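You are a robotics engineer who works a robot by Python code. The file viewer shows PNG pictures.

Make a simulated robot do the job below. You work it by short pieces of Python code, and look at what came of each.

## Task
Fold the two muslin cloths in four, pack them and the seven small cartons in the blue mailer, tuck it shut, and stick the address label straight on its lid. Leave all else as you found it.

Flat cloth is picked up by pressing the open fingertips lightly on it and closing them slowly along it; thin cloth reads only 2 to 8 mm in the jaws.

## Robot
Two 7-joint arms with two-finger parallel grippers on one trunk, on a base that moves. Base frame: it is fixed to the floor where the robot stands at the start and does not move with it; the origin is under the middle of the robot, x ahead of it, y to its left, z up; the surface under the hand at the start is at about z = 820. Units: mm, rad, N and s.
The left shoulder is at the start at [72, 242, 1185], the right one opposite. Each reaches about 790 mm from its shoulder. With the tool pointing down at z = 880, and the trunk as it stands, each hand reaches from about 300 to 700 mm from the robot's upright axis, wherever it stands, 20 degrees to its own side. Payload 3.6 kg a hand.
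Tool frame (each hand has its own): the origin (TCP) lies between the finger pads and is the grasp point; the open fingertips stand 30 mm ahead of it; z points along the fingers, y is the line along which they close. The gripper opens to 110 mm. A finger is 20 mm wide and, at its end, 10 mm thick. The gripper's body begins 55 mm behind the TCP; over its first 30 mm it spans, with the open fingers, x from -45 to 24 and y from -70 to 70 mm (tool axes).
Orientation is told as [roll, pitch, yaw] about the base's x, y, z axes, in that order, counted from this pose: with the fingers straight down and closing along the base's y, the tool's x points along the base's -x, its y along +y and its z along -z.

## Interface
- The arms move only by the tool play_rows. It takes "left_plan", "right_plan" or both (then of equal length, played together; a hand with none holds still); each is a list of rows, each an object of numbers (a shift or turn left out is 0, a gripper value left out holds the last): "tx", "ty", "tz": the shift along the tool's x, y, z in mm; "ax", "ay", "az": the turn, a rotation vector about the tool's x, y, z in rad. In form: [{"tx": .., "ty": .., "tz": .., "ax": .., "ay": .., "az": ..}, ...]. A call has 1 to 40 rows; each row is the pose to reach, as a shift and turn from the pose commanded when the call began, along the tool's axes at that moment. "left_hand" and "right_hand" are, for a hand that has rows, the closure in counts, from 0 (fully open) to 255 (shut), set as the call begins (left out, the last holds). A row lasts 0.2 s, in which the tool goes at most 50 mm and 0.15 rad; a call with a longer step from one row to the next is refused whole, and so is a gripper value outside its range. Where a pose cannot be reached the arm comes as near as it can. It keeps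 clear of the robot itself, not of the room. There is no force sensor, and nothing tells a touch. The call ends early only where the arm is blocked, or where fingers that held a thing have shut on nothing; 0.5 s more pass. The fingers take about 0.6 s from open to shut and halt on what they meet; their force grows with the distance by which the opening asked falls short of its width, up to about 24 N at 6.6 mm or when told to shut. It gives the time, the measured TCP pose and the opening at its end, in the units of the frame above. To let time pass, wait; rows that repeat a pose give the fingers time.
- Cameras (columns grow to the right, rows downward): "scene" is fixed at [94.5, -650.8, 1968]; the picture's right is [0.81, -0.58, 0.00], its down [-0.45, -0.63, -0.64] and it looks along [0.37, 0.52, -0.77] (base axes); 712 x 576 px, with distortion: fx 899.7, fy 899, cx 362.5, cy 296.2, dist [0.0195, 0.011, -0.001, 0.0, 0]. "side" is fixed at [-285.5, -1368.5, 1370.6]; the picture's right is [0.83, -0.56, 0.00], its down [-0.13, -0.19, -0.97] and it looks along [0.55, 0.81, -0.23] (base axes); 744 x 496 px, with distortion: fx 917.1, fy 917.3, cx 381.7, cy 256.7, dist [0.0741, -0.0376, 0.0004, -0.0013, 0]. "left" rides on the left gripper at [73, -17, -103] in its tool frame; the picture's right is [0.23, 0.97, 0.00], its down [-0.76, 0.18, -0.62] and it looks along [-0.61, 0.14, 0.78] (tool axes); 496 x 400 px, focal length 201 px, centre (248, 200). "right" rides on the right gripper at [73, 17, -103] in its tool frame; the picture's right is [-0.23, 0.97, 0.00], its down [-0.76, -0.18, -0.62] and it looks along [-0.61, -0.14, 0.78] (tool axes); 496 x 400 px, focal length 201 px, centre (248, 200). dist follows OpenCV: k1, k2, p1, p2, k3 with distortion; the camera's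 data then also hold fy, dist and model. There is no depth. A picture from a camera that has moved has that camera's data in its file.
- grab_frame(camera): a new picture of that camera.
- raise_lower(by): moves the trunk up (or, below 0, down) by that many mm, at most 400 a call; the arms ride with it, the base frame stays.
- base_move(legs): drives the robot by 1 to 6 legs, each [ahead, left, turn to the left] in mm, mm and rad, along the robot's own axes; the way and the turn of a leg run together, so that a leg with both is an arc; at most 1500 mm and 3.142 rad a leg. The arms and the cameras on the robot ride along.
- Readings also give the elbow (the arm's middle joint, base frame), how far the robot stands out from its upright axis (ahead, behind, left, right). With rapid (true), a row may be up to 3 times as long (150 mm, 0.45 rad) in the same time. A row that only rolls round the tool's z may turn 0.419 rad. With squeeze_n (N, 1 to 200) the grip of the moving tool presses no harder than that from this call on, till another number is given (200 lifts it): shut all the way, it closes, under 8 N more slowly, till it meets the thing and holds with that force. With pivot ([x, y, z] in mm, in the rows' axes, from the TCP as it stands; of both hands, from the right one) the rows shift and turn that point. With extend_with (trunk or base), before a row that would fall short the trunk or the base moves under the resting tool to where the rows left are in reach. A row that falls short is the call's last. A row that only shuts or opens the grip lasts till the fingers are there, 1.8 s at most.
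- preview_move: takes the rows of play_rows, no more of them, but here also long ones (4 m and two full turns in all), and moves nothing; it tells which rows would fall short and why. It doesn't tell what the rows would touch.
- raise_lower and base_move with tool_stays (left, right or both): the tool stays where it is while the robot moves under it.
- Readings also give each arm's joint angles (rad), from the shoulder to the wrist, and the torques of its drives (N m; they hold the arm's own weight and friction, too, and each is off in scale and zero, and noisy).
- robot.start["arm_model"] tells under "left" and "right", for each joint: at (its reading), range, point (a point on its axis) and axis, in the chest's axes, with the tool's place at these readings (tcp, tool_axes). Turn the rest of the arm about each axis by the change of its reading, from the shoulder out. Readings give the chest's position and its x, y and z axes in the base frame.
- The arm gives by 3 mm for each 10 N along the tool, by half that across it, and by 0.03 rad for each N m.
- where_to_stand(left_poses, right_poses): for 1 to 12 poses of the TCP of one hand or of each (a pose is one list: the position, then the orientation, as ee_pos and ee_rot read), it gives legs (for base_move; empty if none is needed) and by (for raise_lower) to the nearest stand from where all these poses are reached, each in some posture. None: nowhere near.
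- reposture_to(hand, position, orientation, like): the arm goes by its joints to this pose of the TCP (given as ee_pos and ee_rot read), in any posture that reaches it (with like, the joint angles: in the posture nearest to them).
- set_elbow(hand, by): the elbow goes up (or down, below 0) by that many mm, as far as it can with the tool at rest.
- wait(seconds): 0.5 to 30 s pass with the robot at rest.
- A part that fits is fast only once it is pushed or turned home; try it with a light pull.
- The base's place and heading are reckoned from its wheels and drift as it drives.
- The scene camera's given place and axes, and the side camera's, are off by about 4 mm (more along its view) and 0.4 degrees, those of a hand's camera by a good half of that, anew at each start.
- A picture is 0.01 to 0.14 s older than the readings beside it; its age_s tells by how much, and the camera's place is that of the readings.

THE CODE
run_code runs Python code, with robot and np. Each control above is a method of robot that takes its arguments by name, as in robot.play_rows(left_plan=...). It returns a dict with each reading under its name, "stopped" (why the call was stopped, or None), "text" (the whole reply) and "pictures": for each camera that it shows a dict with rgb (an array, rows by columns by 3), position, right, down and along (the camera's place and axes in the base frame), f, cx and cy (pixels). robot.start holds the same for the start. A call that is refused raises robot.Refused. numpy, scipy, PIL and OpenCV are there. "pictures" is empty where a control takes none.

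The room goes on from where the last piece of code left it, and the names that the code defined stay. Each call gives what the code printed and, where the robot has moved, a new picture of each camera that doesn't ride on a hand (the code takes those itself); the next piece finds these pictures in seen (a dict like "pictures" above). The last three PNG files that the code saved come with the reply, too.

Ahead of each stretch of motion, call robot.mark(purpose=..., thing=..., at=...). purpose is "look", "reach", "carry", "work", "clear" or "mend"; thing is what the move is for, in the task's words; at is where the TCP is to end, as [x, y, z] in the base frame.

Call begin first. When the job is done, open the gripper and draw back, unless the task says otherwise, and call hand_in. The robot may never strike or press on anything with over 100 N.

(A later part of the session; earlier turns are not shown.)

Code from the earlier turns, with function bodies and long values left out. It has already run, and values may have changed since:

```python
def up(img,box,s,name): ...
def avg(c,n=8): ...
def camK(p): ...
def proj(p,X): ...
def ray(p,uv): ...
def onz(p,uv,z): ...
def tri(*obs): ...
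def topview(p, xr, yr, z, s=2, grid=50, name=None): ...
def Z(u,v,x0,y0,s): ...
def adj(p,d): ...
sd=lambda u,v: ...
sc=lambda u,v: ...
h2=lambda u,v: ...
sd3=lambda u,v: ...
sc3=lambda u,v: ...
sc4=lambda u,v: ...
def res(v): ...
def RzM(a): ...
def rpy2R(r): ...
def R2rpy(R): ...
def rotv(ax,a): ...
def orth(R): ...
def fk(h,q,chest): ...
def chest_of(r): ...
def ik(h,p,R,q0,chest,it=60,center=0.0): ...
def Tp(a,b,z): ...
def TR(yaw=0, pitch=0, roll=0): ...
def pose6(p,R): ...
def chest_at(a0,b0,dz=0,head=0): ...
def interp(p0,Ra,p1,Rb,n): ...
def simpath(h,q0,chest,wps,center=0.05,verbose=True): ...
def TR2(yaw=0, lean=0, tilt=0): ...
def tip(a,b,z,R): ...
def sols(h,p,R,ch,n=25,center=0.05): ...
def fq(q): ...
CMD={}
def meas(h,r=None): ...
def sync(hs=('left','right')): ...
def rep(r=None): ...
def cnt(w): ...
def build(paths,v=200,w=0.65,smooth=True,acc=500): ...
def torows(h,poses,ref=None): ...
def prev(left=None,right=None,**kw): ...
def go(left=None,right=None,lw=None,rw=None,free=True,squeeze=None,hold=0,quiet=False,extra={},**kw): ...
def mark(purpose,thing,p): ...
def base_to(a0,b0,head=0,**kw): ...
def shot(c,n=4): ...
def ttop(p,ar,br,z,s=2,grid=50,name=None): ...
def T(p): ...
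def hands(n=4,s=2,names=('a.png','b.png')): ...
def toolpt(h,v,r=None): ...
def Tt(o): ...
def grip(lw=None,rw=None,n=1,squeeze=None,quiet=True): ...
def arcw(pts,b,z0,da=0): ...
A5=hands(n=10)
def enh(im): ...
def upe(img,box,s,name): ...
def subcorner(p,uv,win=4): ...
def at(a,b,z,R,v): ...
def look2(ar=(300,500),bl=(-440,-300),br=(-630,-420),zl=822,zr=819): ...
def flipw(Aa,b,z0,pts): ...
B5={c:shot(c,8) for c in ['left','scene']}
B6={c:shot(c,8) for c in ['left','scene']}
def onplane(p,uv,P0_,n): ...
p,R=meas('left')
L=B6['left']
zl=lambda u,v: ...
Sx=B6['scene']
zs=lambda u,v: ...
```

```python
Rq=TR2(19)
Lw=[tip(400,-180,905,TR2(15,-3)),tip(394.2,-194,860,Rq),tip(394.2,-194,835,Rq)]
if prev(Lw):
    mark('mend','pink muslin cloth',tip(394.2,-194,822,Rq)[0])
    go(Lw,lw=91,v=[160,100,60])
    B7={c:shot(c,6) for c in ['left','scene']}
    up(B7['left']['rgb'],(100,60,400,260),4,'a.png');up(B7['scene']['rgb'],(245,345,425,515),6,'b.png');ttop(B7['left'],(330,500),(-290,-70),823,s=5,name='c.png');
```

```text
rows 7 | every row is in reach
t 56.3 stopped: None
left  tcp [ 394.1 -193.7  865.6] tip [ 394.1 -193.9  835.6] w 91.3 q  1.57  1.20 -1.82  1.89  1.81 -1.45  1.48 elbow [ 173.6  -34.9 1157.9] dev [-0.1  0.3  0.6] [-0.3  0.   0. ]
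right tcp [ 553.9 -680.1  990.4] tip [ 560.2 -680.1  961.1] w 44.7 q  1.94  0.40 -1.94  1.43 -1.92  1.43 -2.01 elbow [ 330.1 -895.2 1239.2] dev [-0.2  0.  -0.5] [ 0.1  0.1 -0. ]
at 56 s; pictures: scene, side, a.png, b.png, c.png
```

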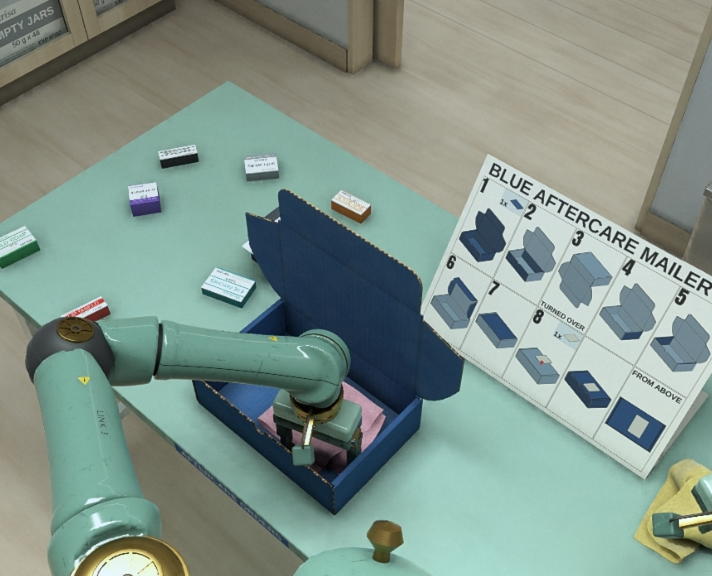

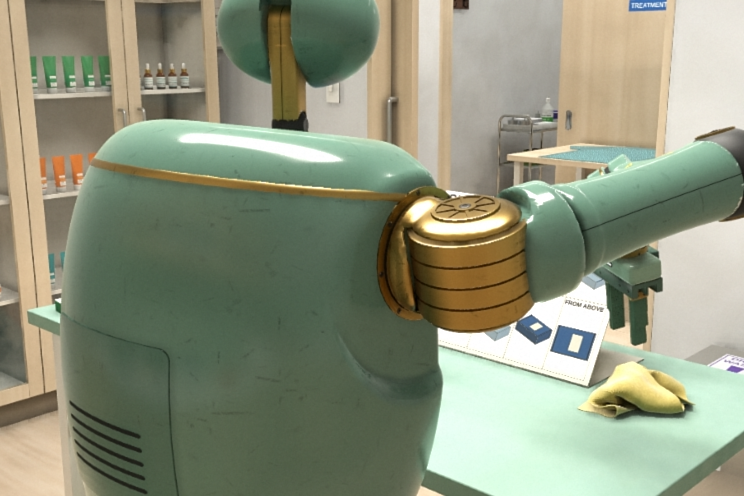

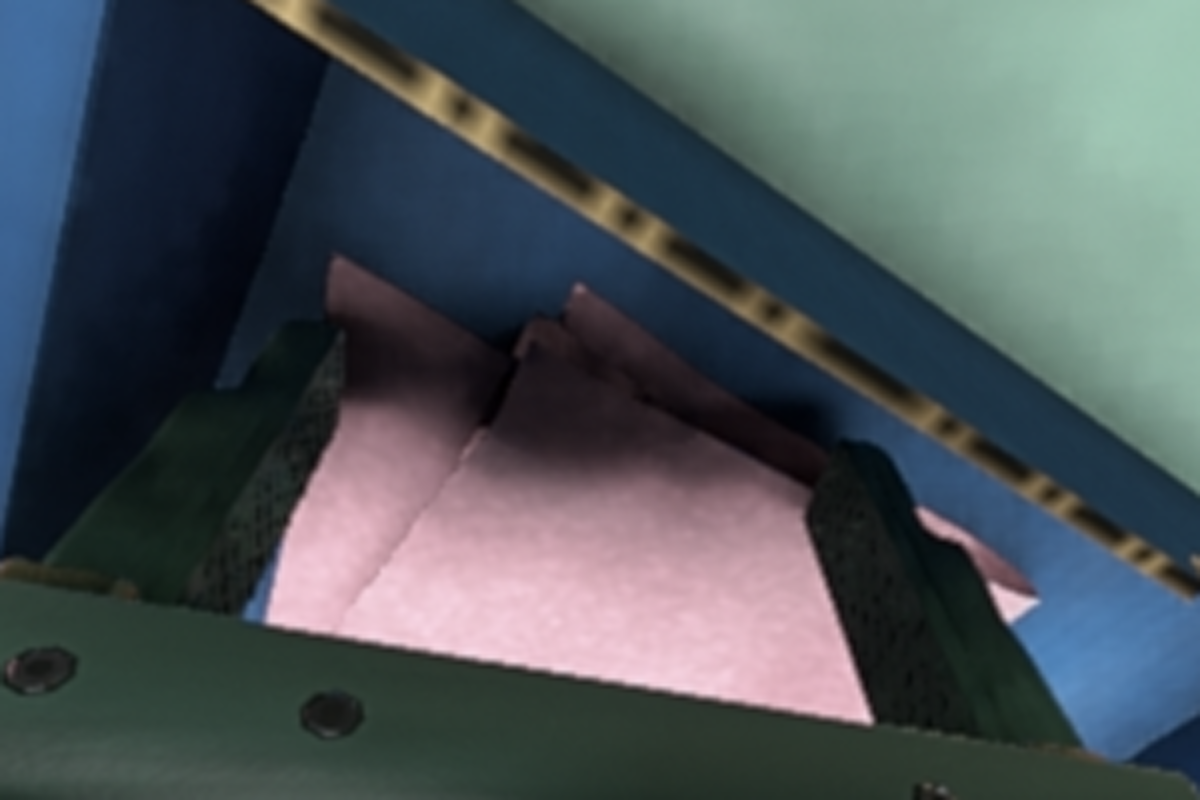

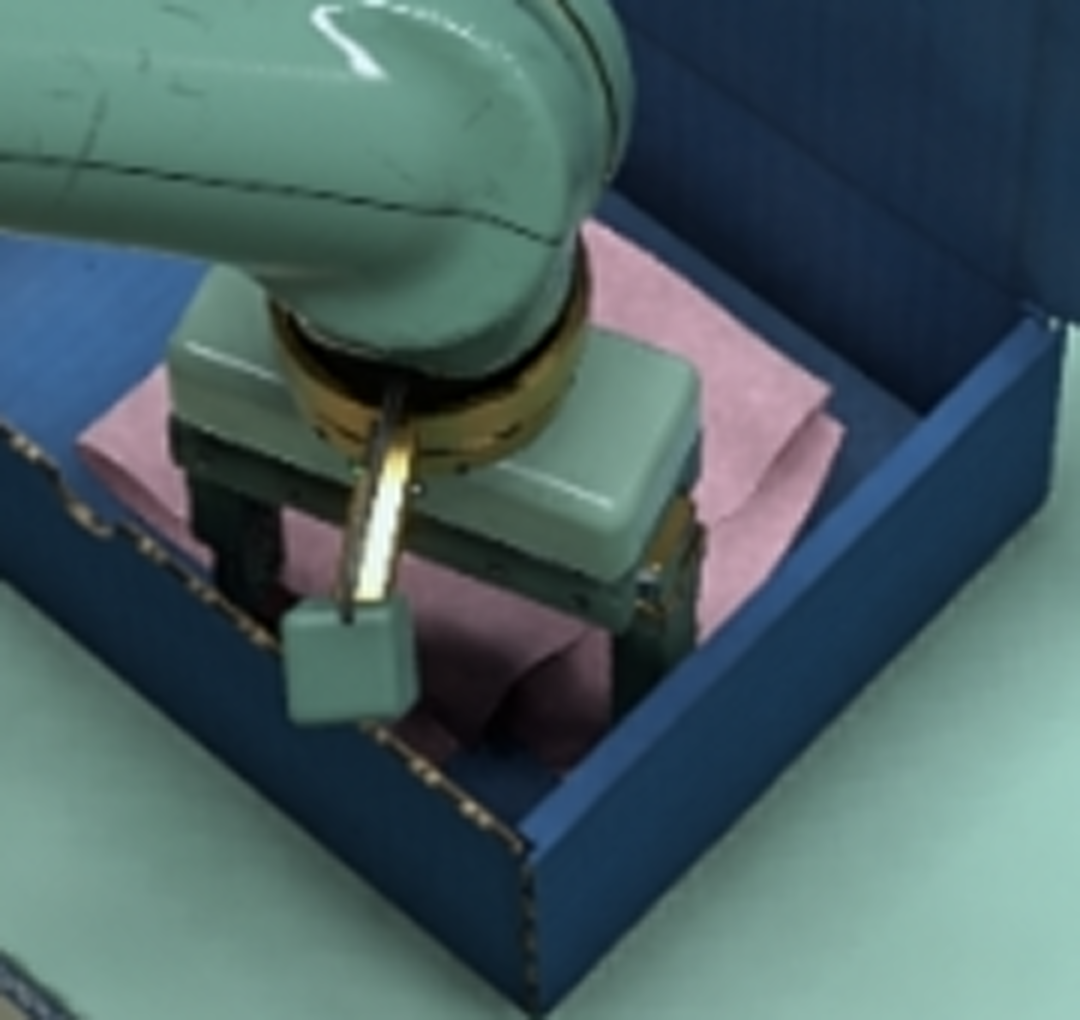

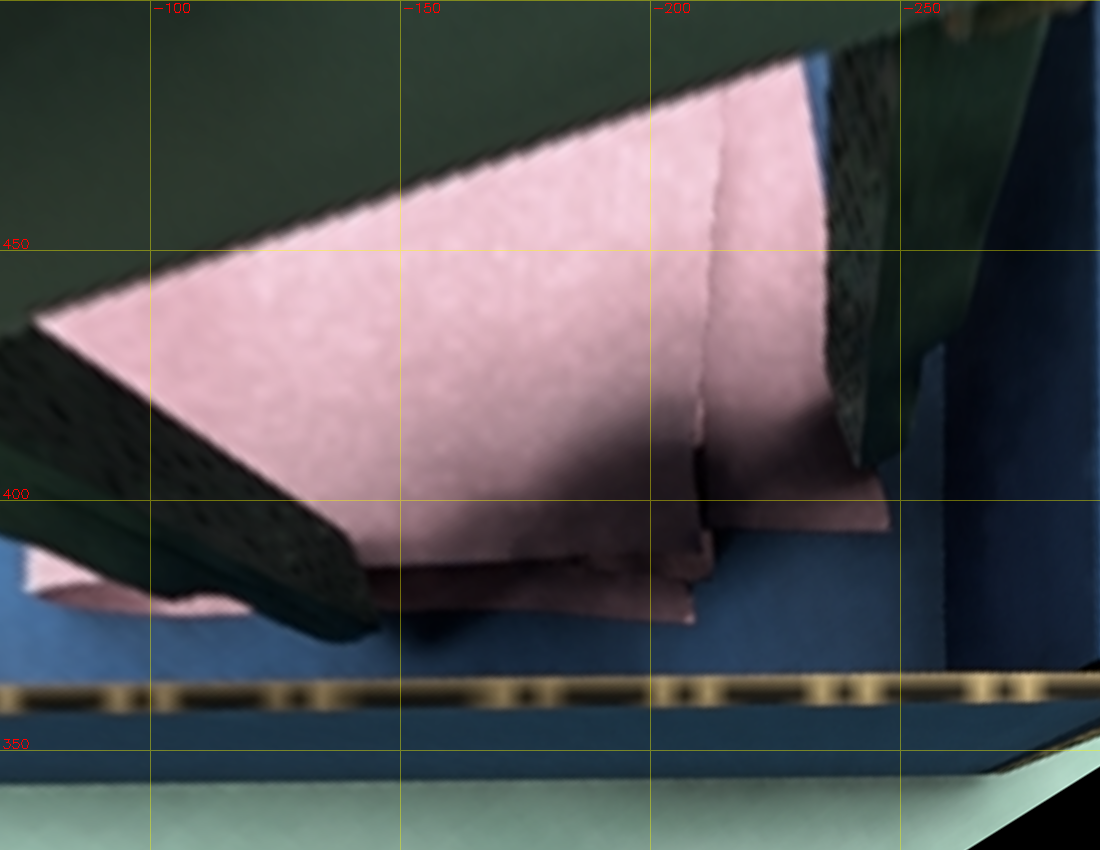

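```python
go([tip(392.4,-193,822,Rq)],v=35,free=False)
d=T(meas('left')[0]-CMD['left'][0]); print(d)
if d[2]<0.8:
    go([tip(392.4,-193,819.5,Rq)],v=30,free=False)
```

```text
t 57.2 stopped: None
left  tcp [ 393.1 -194.   855.6] tip [ 393.1 -193.8  825.6] w 91.3 q  1.58  1.18 -1.87  1.87  1.78 -1.41  1.47 elbow [ 178.  -38. 1158.] dev [ 0.7 -1.   3.6] [0.3 0.1 0. ]
right tcp [ 553.4 -680.4  990.3] tip [ 559.7 -680.4  961. ] w 44.7 q  1.93  0.40 -1.94  1.43 -1.92  1.43 -2.01 elbow [ 329.2 -895.1 1239.9] dev [-0.7 -0.3 -0.6] [ 0.1  0.1 -0. ]
[ 0.7 -1.   3.6]
at 57 s; pictures: scene, side
```

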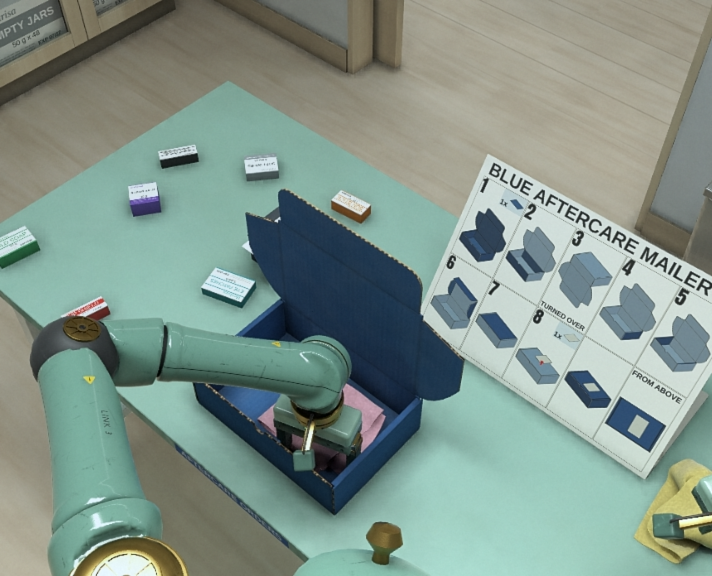

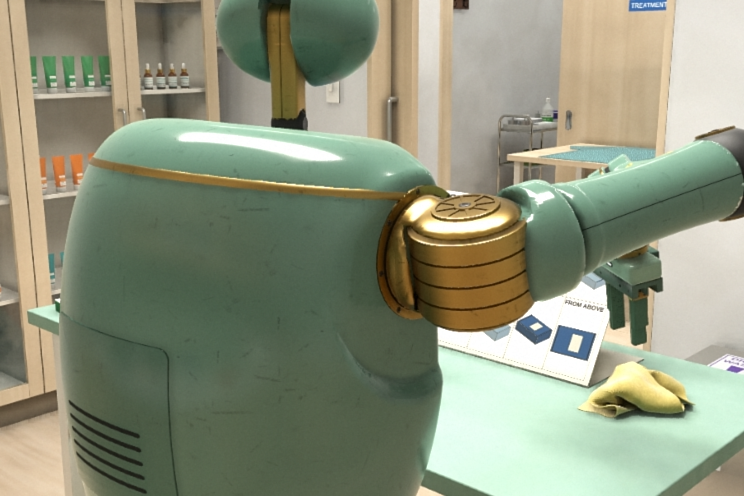

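```python
go([tip(392.4,-193,823.3,Rq)],lw=67,v=30,free=False,hold=1)
B8={c:shot(c,6) for c in ['left','scene']}
upe(B8['left']['rgb'],(100,60,400,260),4,'a.png');up(B8['scene']['rgb'],(245,345,425,515),6,'b.png');ttop(B8['left'],(330,500),(-290,-70),824,s=5,name='c.png');
```

```text
t 58.6 stopped: None
left  tcp [ 393.1 -193.9  855.6] tip [ 393.1 -193.6  825.6] w 66.4 q  1.58  1.18 -1.86  1.88  1.78 -1.42  1.48 elbow [ 178.  -38. 1158.] dev [ 0.7 -0.9  2.3] [ 0.6 -0.   0. ]
right tcp [ 553.5 -680.5  990.5] tip [ 559.8 -680.4  961.2] w 44.7 q  1.93  0.40 -1.94  1.43 -1.92  1.43 -2.01 elbow [ 329.2 -895.1 1239.9] dev [-0.6 -0.3 -0.4] [ 0.1  0.1 -0. ]
at 59 s; pictures: scene, side, a.png, b.png, c.png
```

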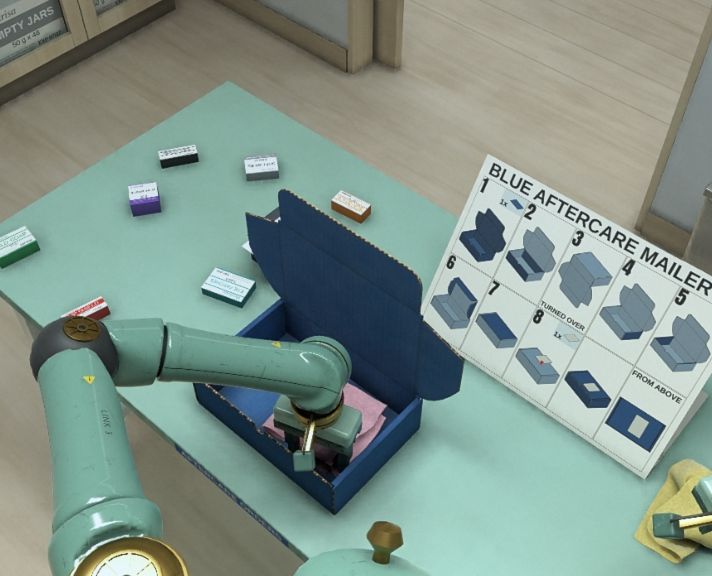

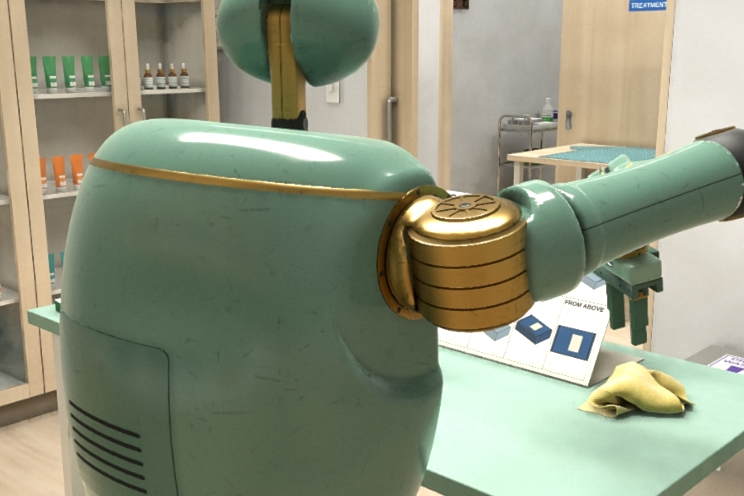

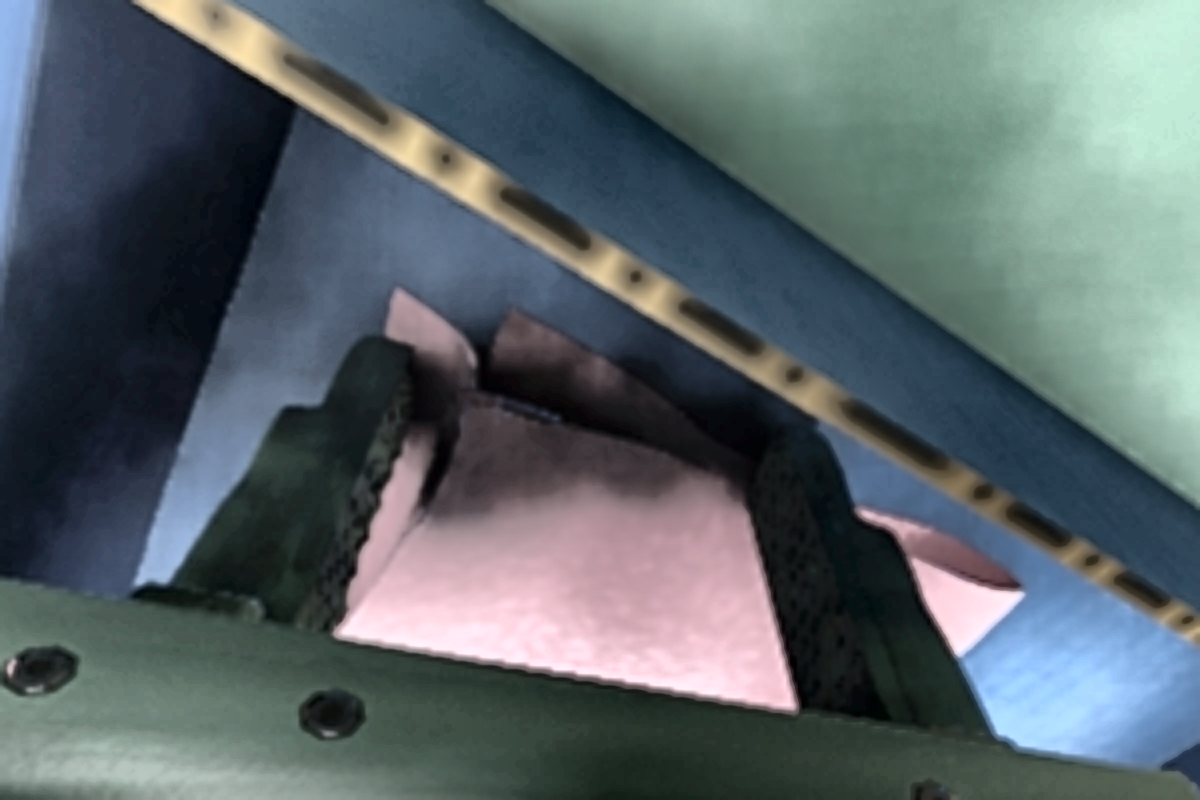

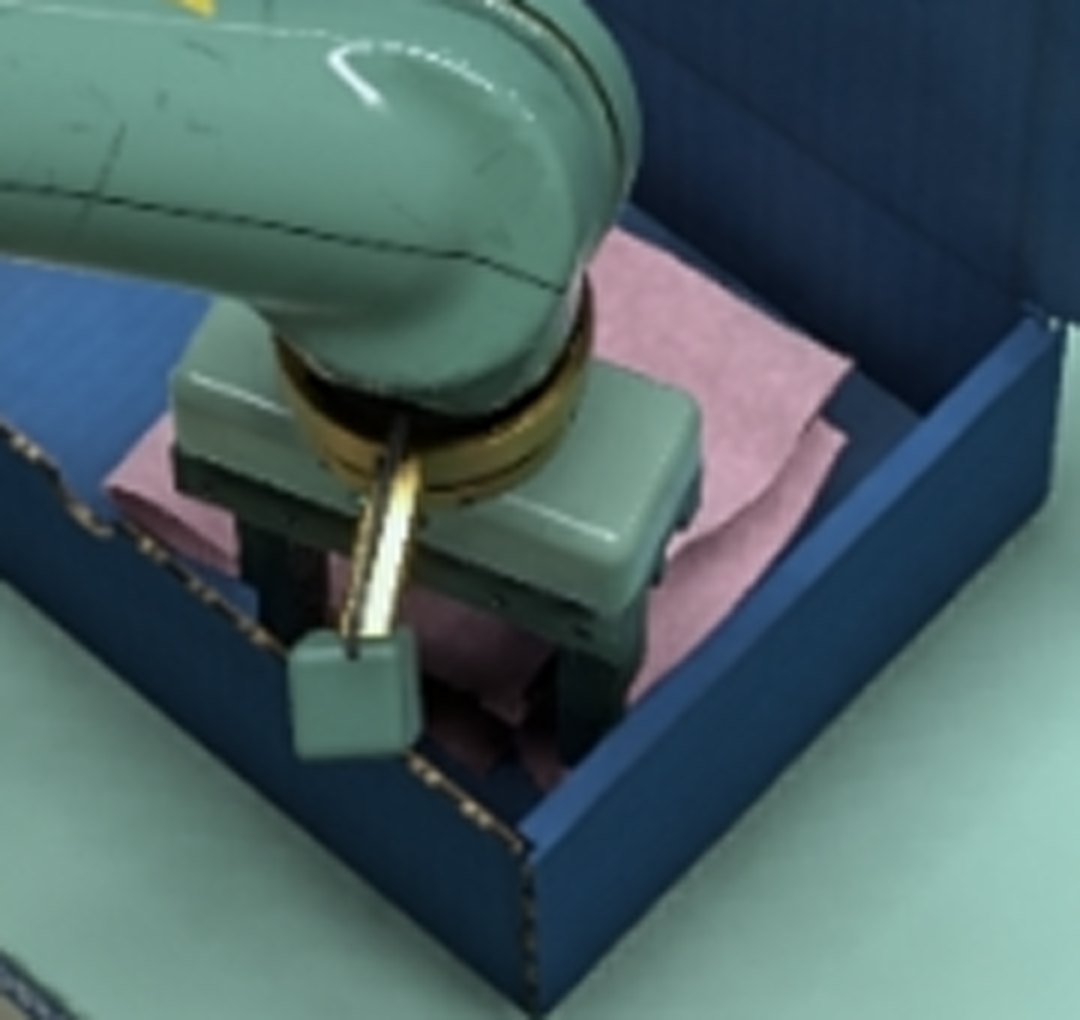

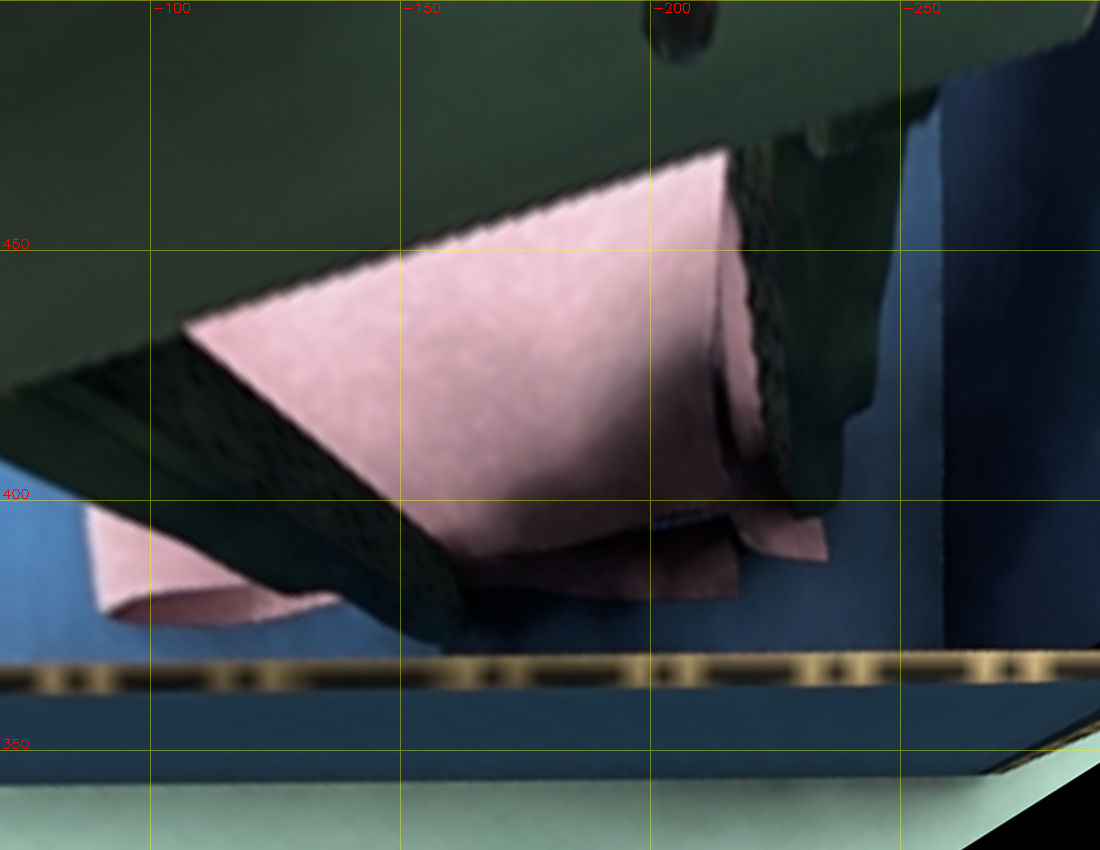

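```python
mark('clear','pink muslin cloth',tip(400,-190,930,TR2(5))[0])
go([tip(392.4,-193,860,Rq),tip(405,-195,935,TR2(5))],v=[90,160])
B9={c:shot(c,8) for c in ['left','scene']}
upe(B9['left']['rgb'],(130,60,370,240),5,'a.png');upe(B9['scene']['rgb'],(245,345,405,495),7,'b.png');ttop(B9['left'],(330,550),(-280,-40),824,s=4.5,name='c.png');
```

```text
t 60.3 stopped: None
left  tcp [ 405.1 -196.3  965.9] tip [ 405.  -196.1  935.9] w 66.7 q  1.79  1.22 -1.76  1.93  2.09 -1.76  1.34 elbow [ 169.9  -33.  1191.1] dev [ 0.1 -1.3  0.9] [ 0.3  0.2 -0.3]
right tcp [ 553.8 -680.1  990.5] tip [ 560.1 -680.1  961.2] w 44.7 q  1.93  0.40 -1.94  1.43 -1.92  1.43 -2.01 elbow [ 329.2 -895.1 1239.9] dev [-0.3  0.1 -0.4] [ 0.1  0.1 -0. ]
at 60 s; pictures: scene, side, a.png, b.png, c.png
```

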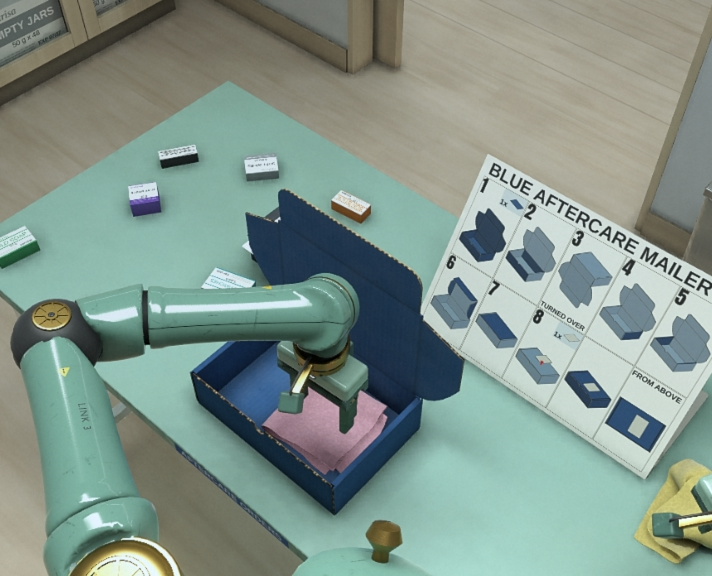

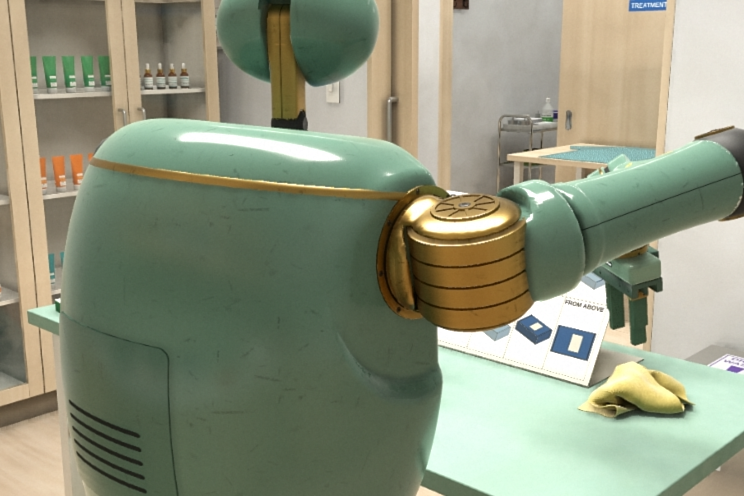

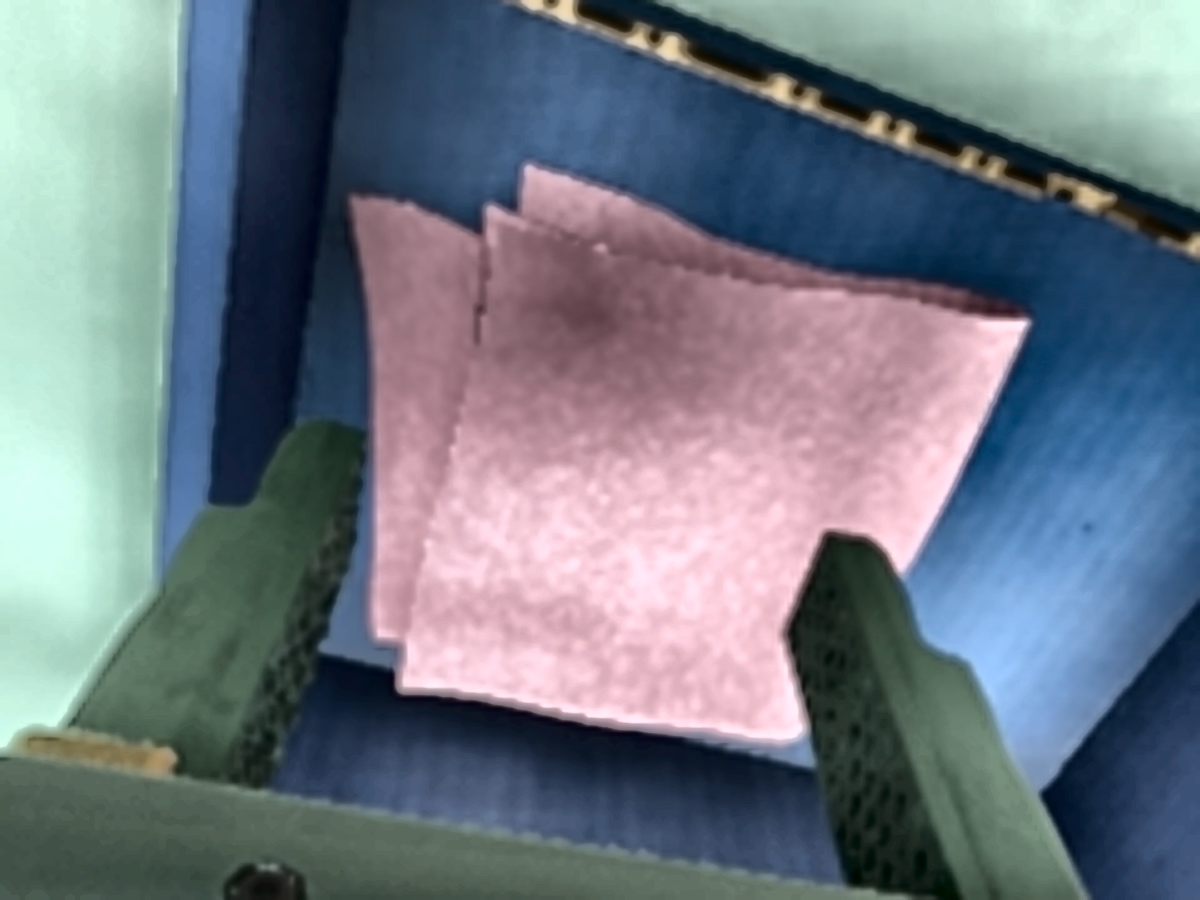

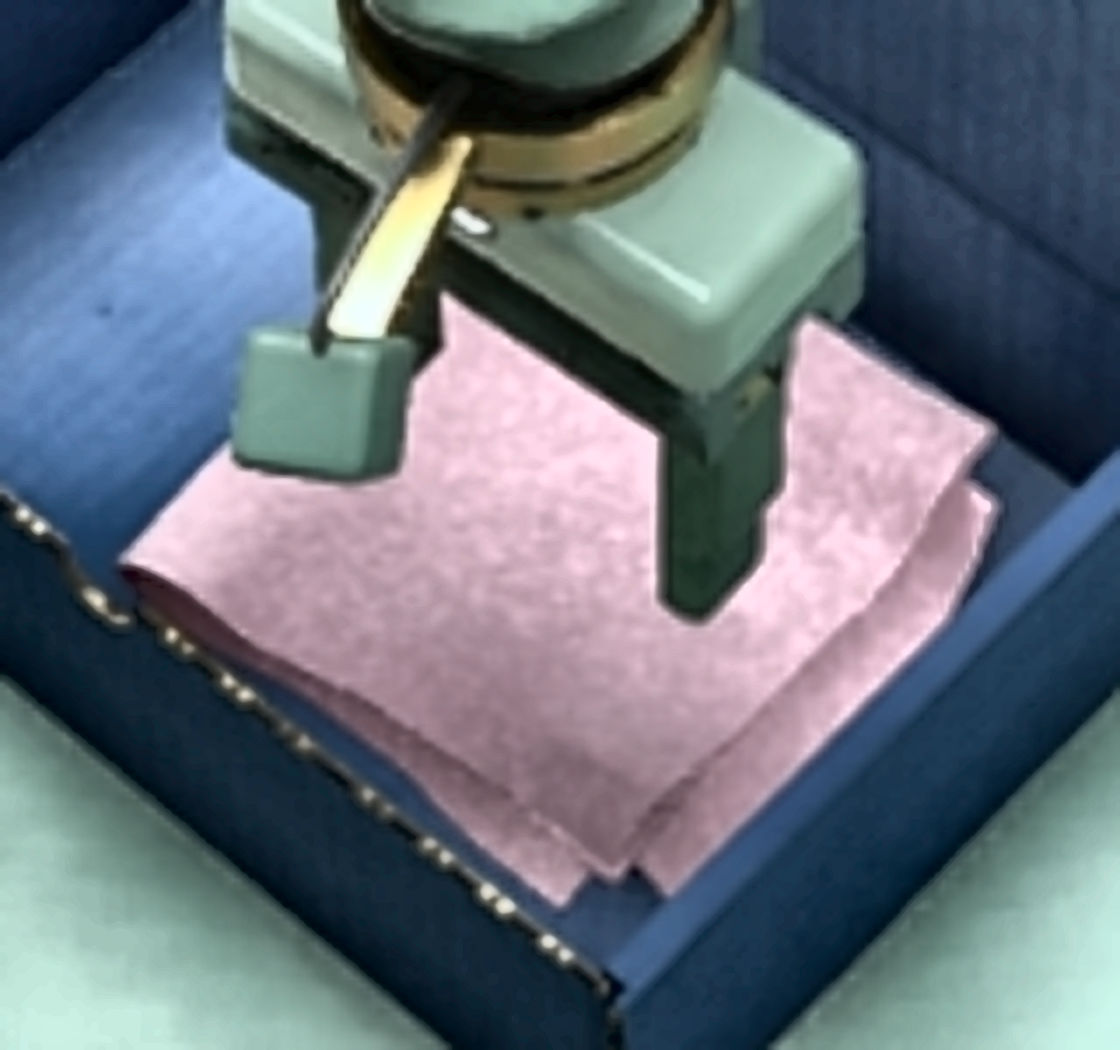

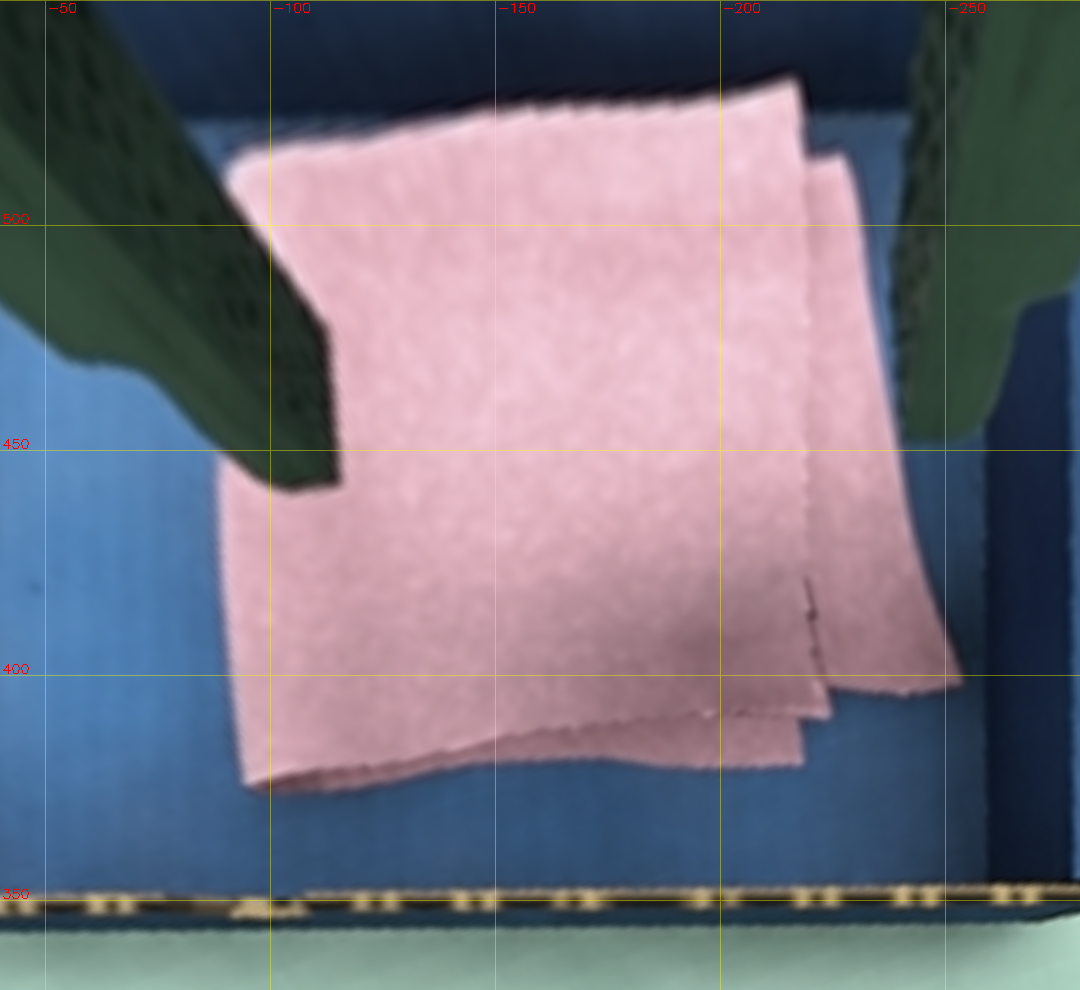

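```python
C1={c:shot(c,12) for c in ['right','side','scene']}
upe(C1['right']['rgb'],(250,40,380,190),8,'a.png');upe(C1['side']['rgb'],(570,350,705,430),10,'b.png');
upe(A5['right']['rgb'],(410,110,496,260),8,'c.png');
```

```text
at 60 s; pictures: a.png, b.png, c.png
```

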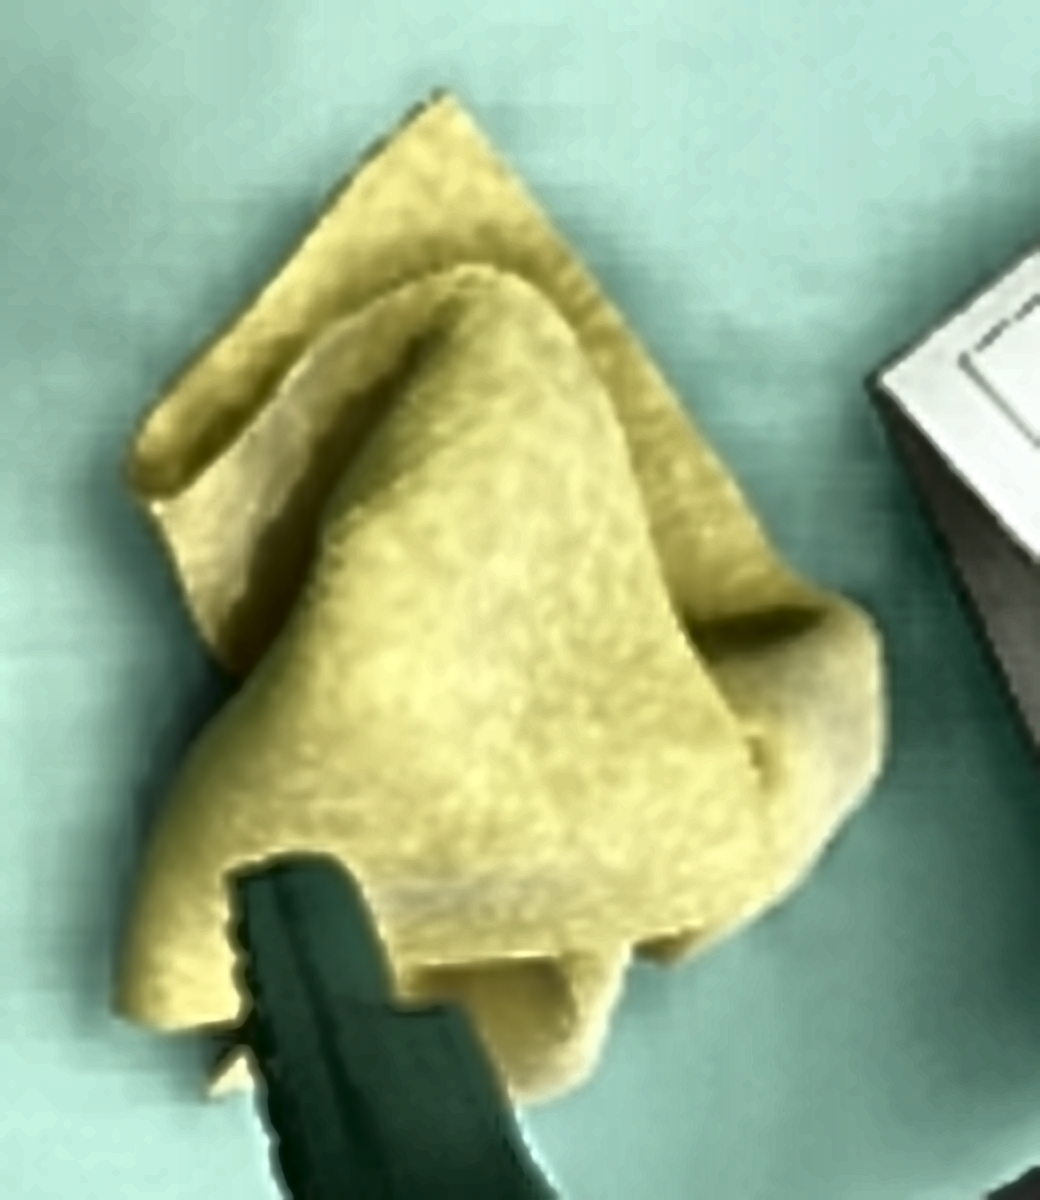

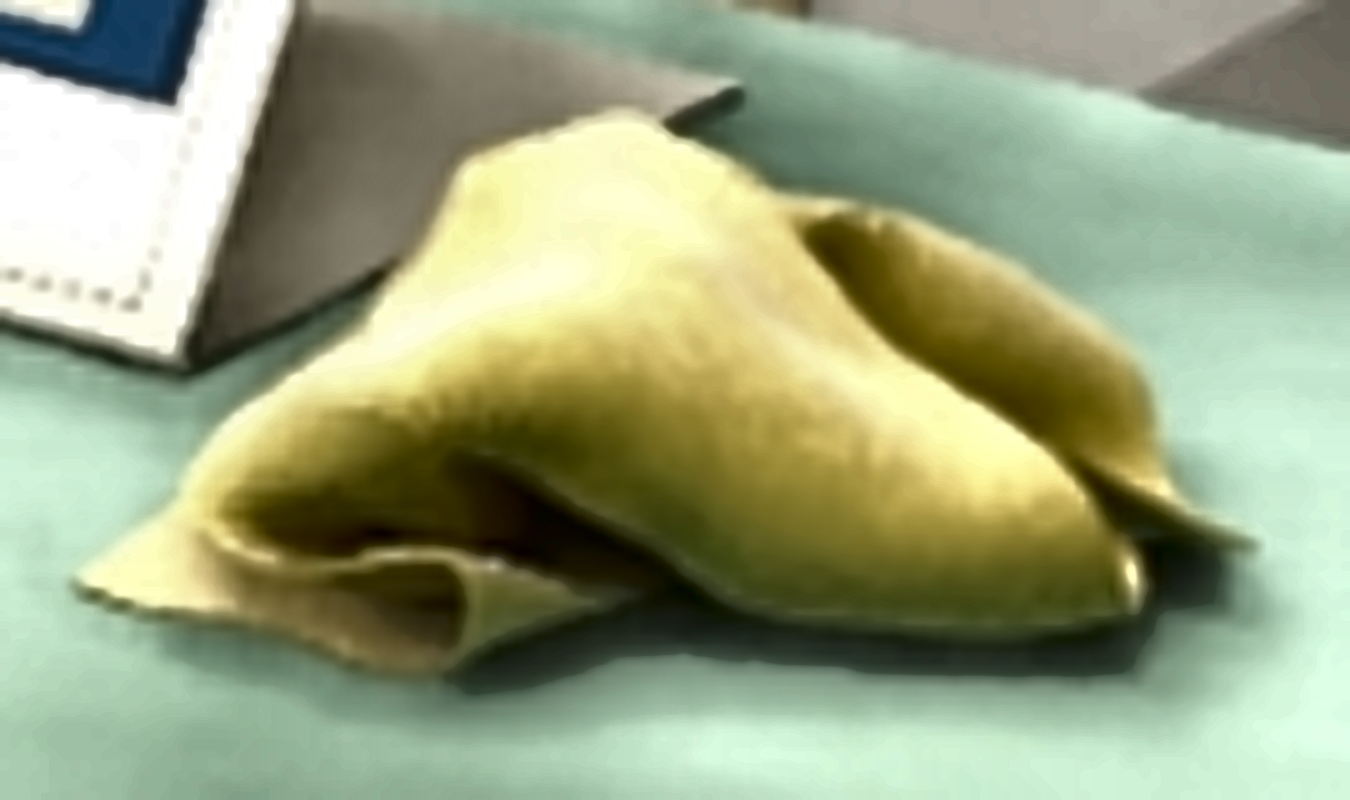

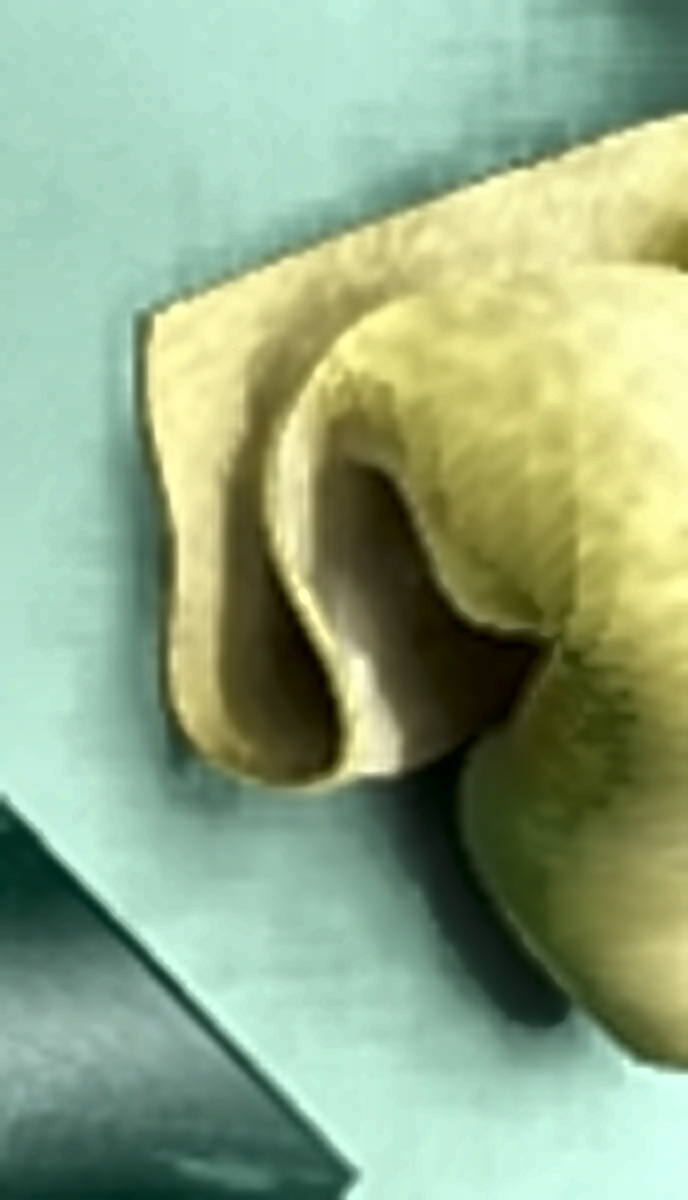

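```python
mark('reach','yellow muslin cloth',tip(590,-605,818,TR2(0))[0])
base_to(27,-554,tool_stays='both')
Rq=TR2(0)
Lw=[tip(400,-215,975,TR2(0)),tip(400,-360,990,TR2(-15))]
Rw=[tip(580,-635,915,TR2(-12,0,-4)),tip(585,-606,862,Rq)]
if prev(Lw,Rw):
    go(Lw,Rw,rw=32,lw=45,v=180)
    C2={c:shot(c,8) for c in ['right','side']}
    up(C2['right']['rgb'],(120,60,400,260),4,'a.png');ttop(C2['right'],(550,680),(-690,-550),816.5,s=7,grid=10,name='b.png');
```

```text
base [  28.5 -556.7    0. ] 0.12073350849585163
t 62.4 stopped: None
left  tcp [ 404.4 -195.1  965. ] tip [ 404.3 -194.9  935. ] w 66.7 q  1.79  1.40 -1.76  2.19  2.06 -1.78  1.43 elbow [ 182.9  -12.7 1187. ] dev [0. 0. 0.] [-0. -0.  0.]
right tcp [ 553.9 -679.1  990.7] tip [ 560.3 -679.   961.4] w 44.7 q  1.98  0.51 -1.95  1.76 -2.00  1.44 -1.78 elbow [ 381.3 -926.4 1251. ] dev [0. 0. 0.] [ 0. -0.  0.]
rows 8 | every row is in reach
t 64.6 stopped: None
left  tcp [ 399.3 -360.5 1019.5] tip [ 399.3 -360.5  989.5] w 44.7 q  1.89  0.92 -1.67  2.29  2.26 -1.85  1.69 elbow [ 311.7  -85.3 1218.9] dev [-0.7 -0.5 -0.5] [0.  0.1 0.1]
right tcp [ 584.6 -605.8  891.4] tip [ 584.7 -605.9  861.4] w 31.7 q  1.74  0.15 -1.99  1.20 -1.80  1.42 -2.54 elbow [ 415.5 -819.3 1182.2] dev [-0.4  0.2 -0.6] [-0.1 -0.1  0. ]
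at 65 s; pictures: scene, side, a.png, b.png
```

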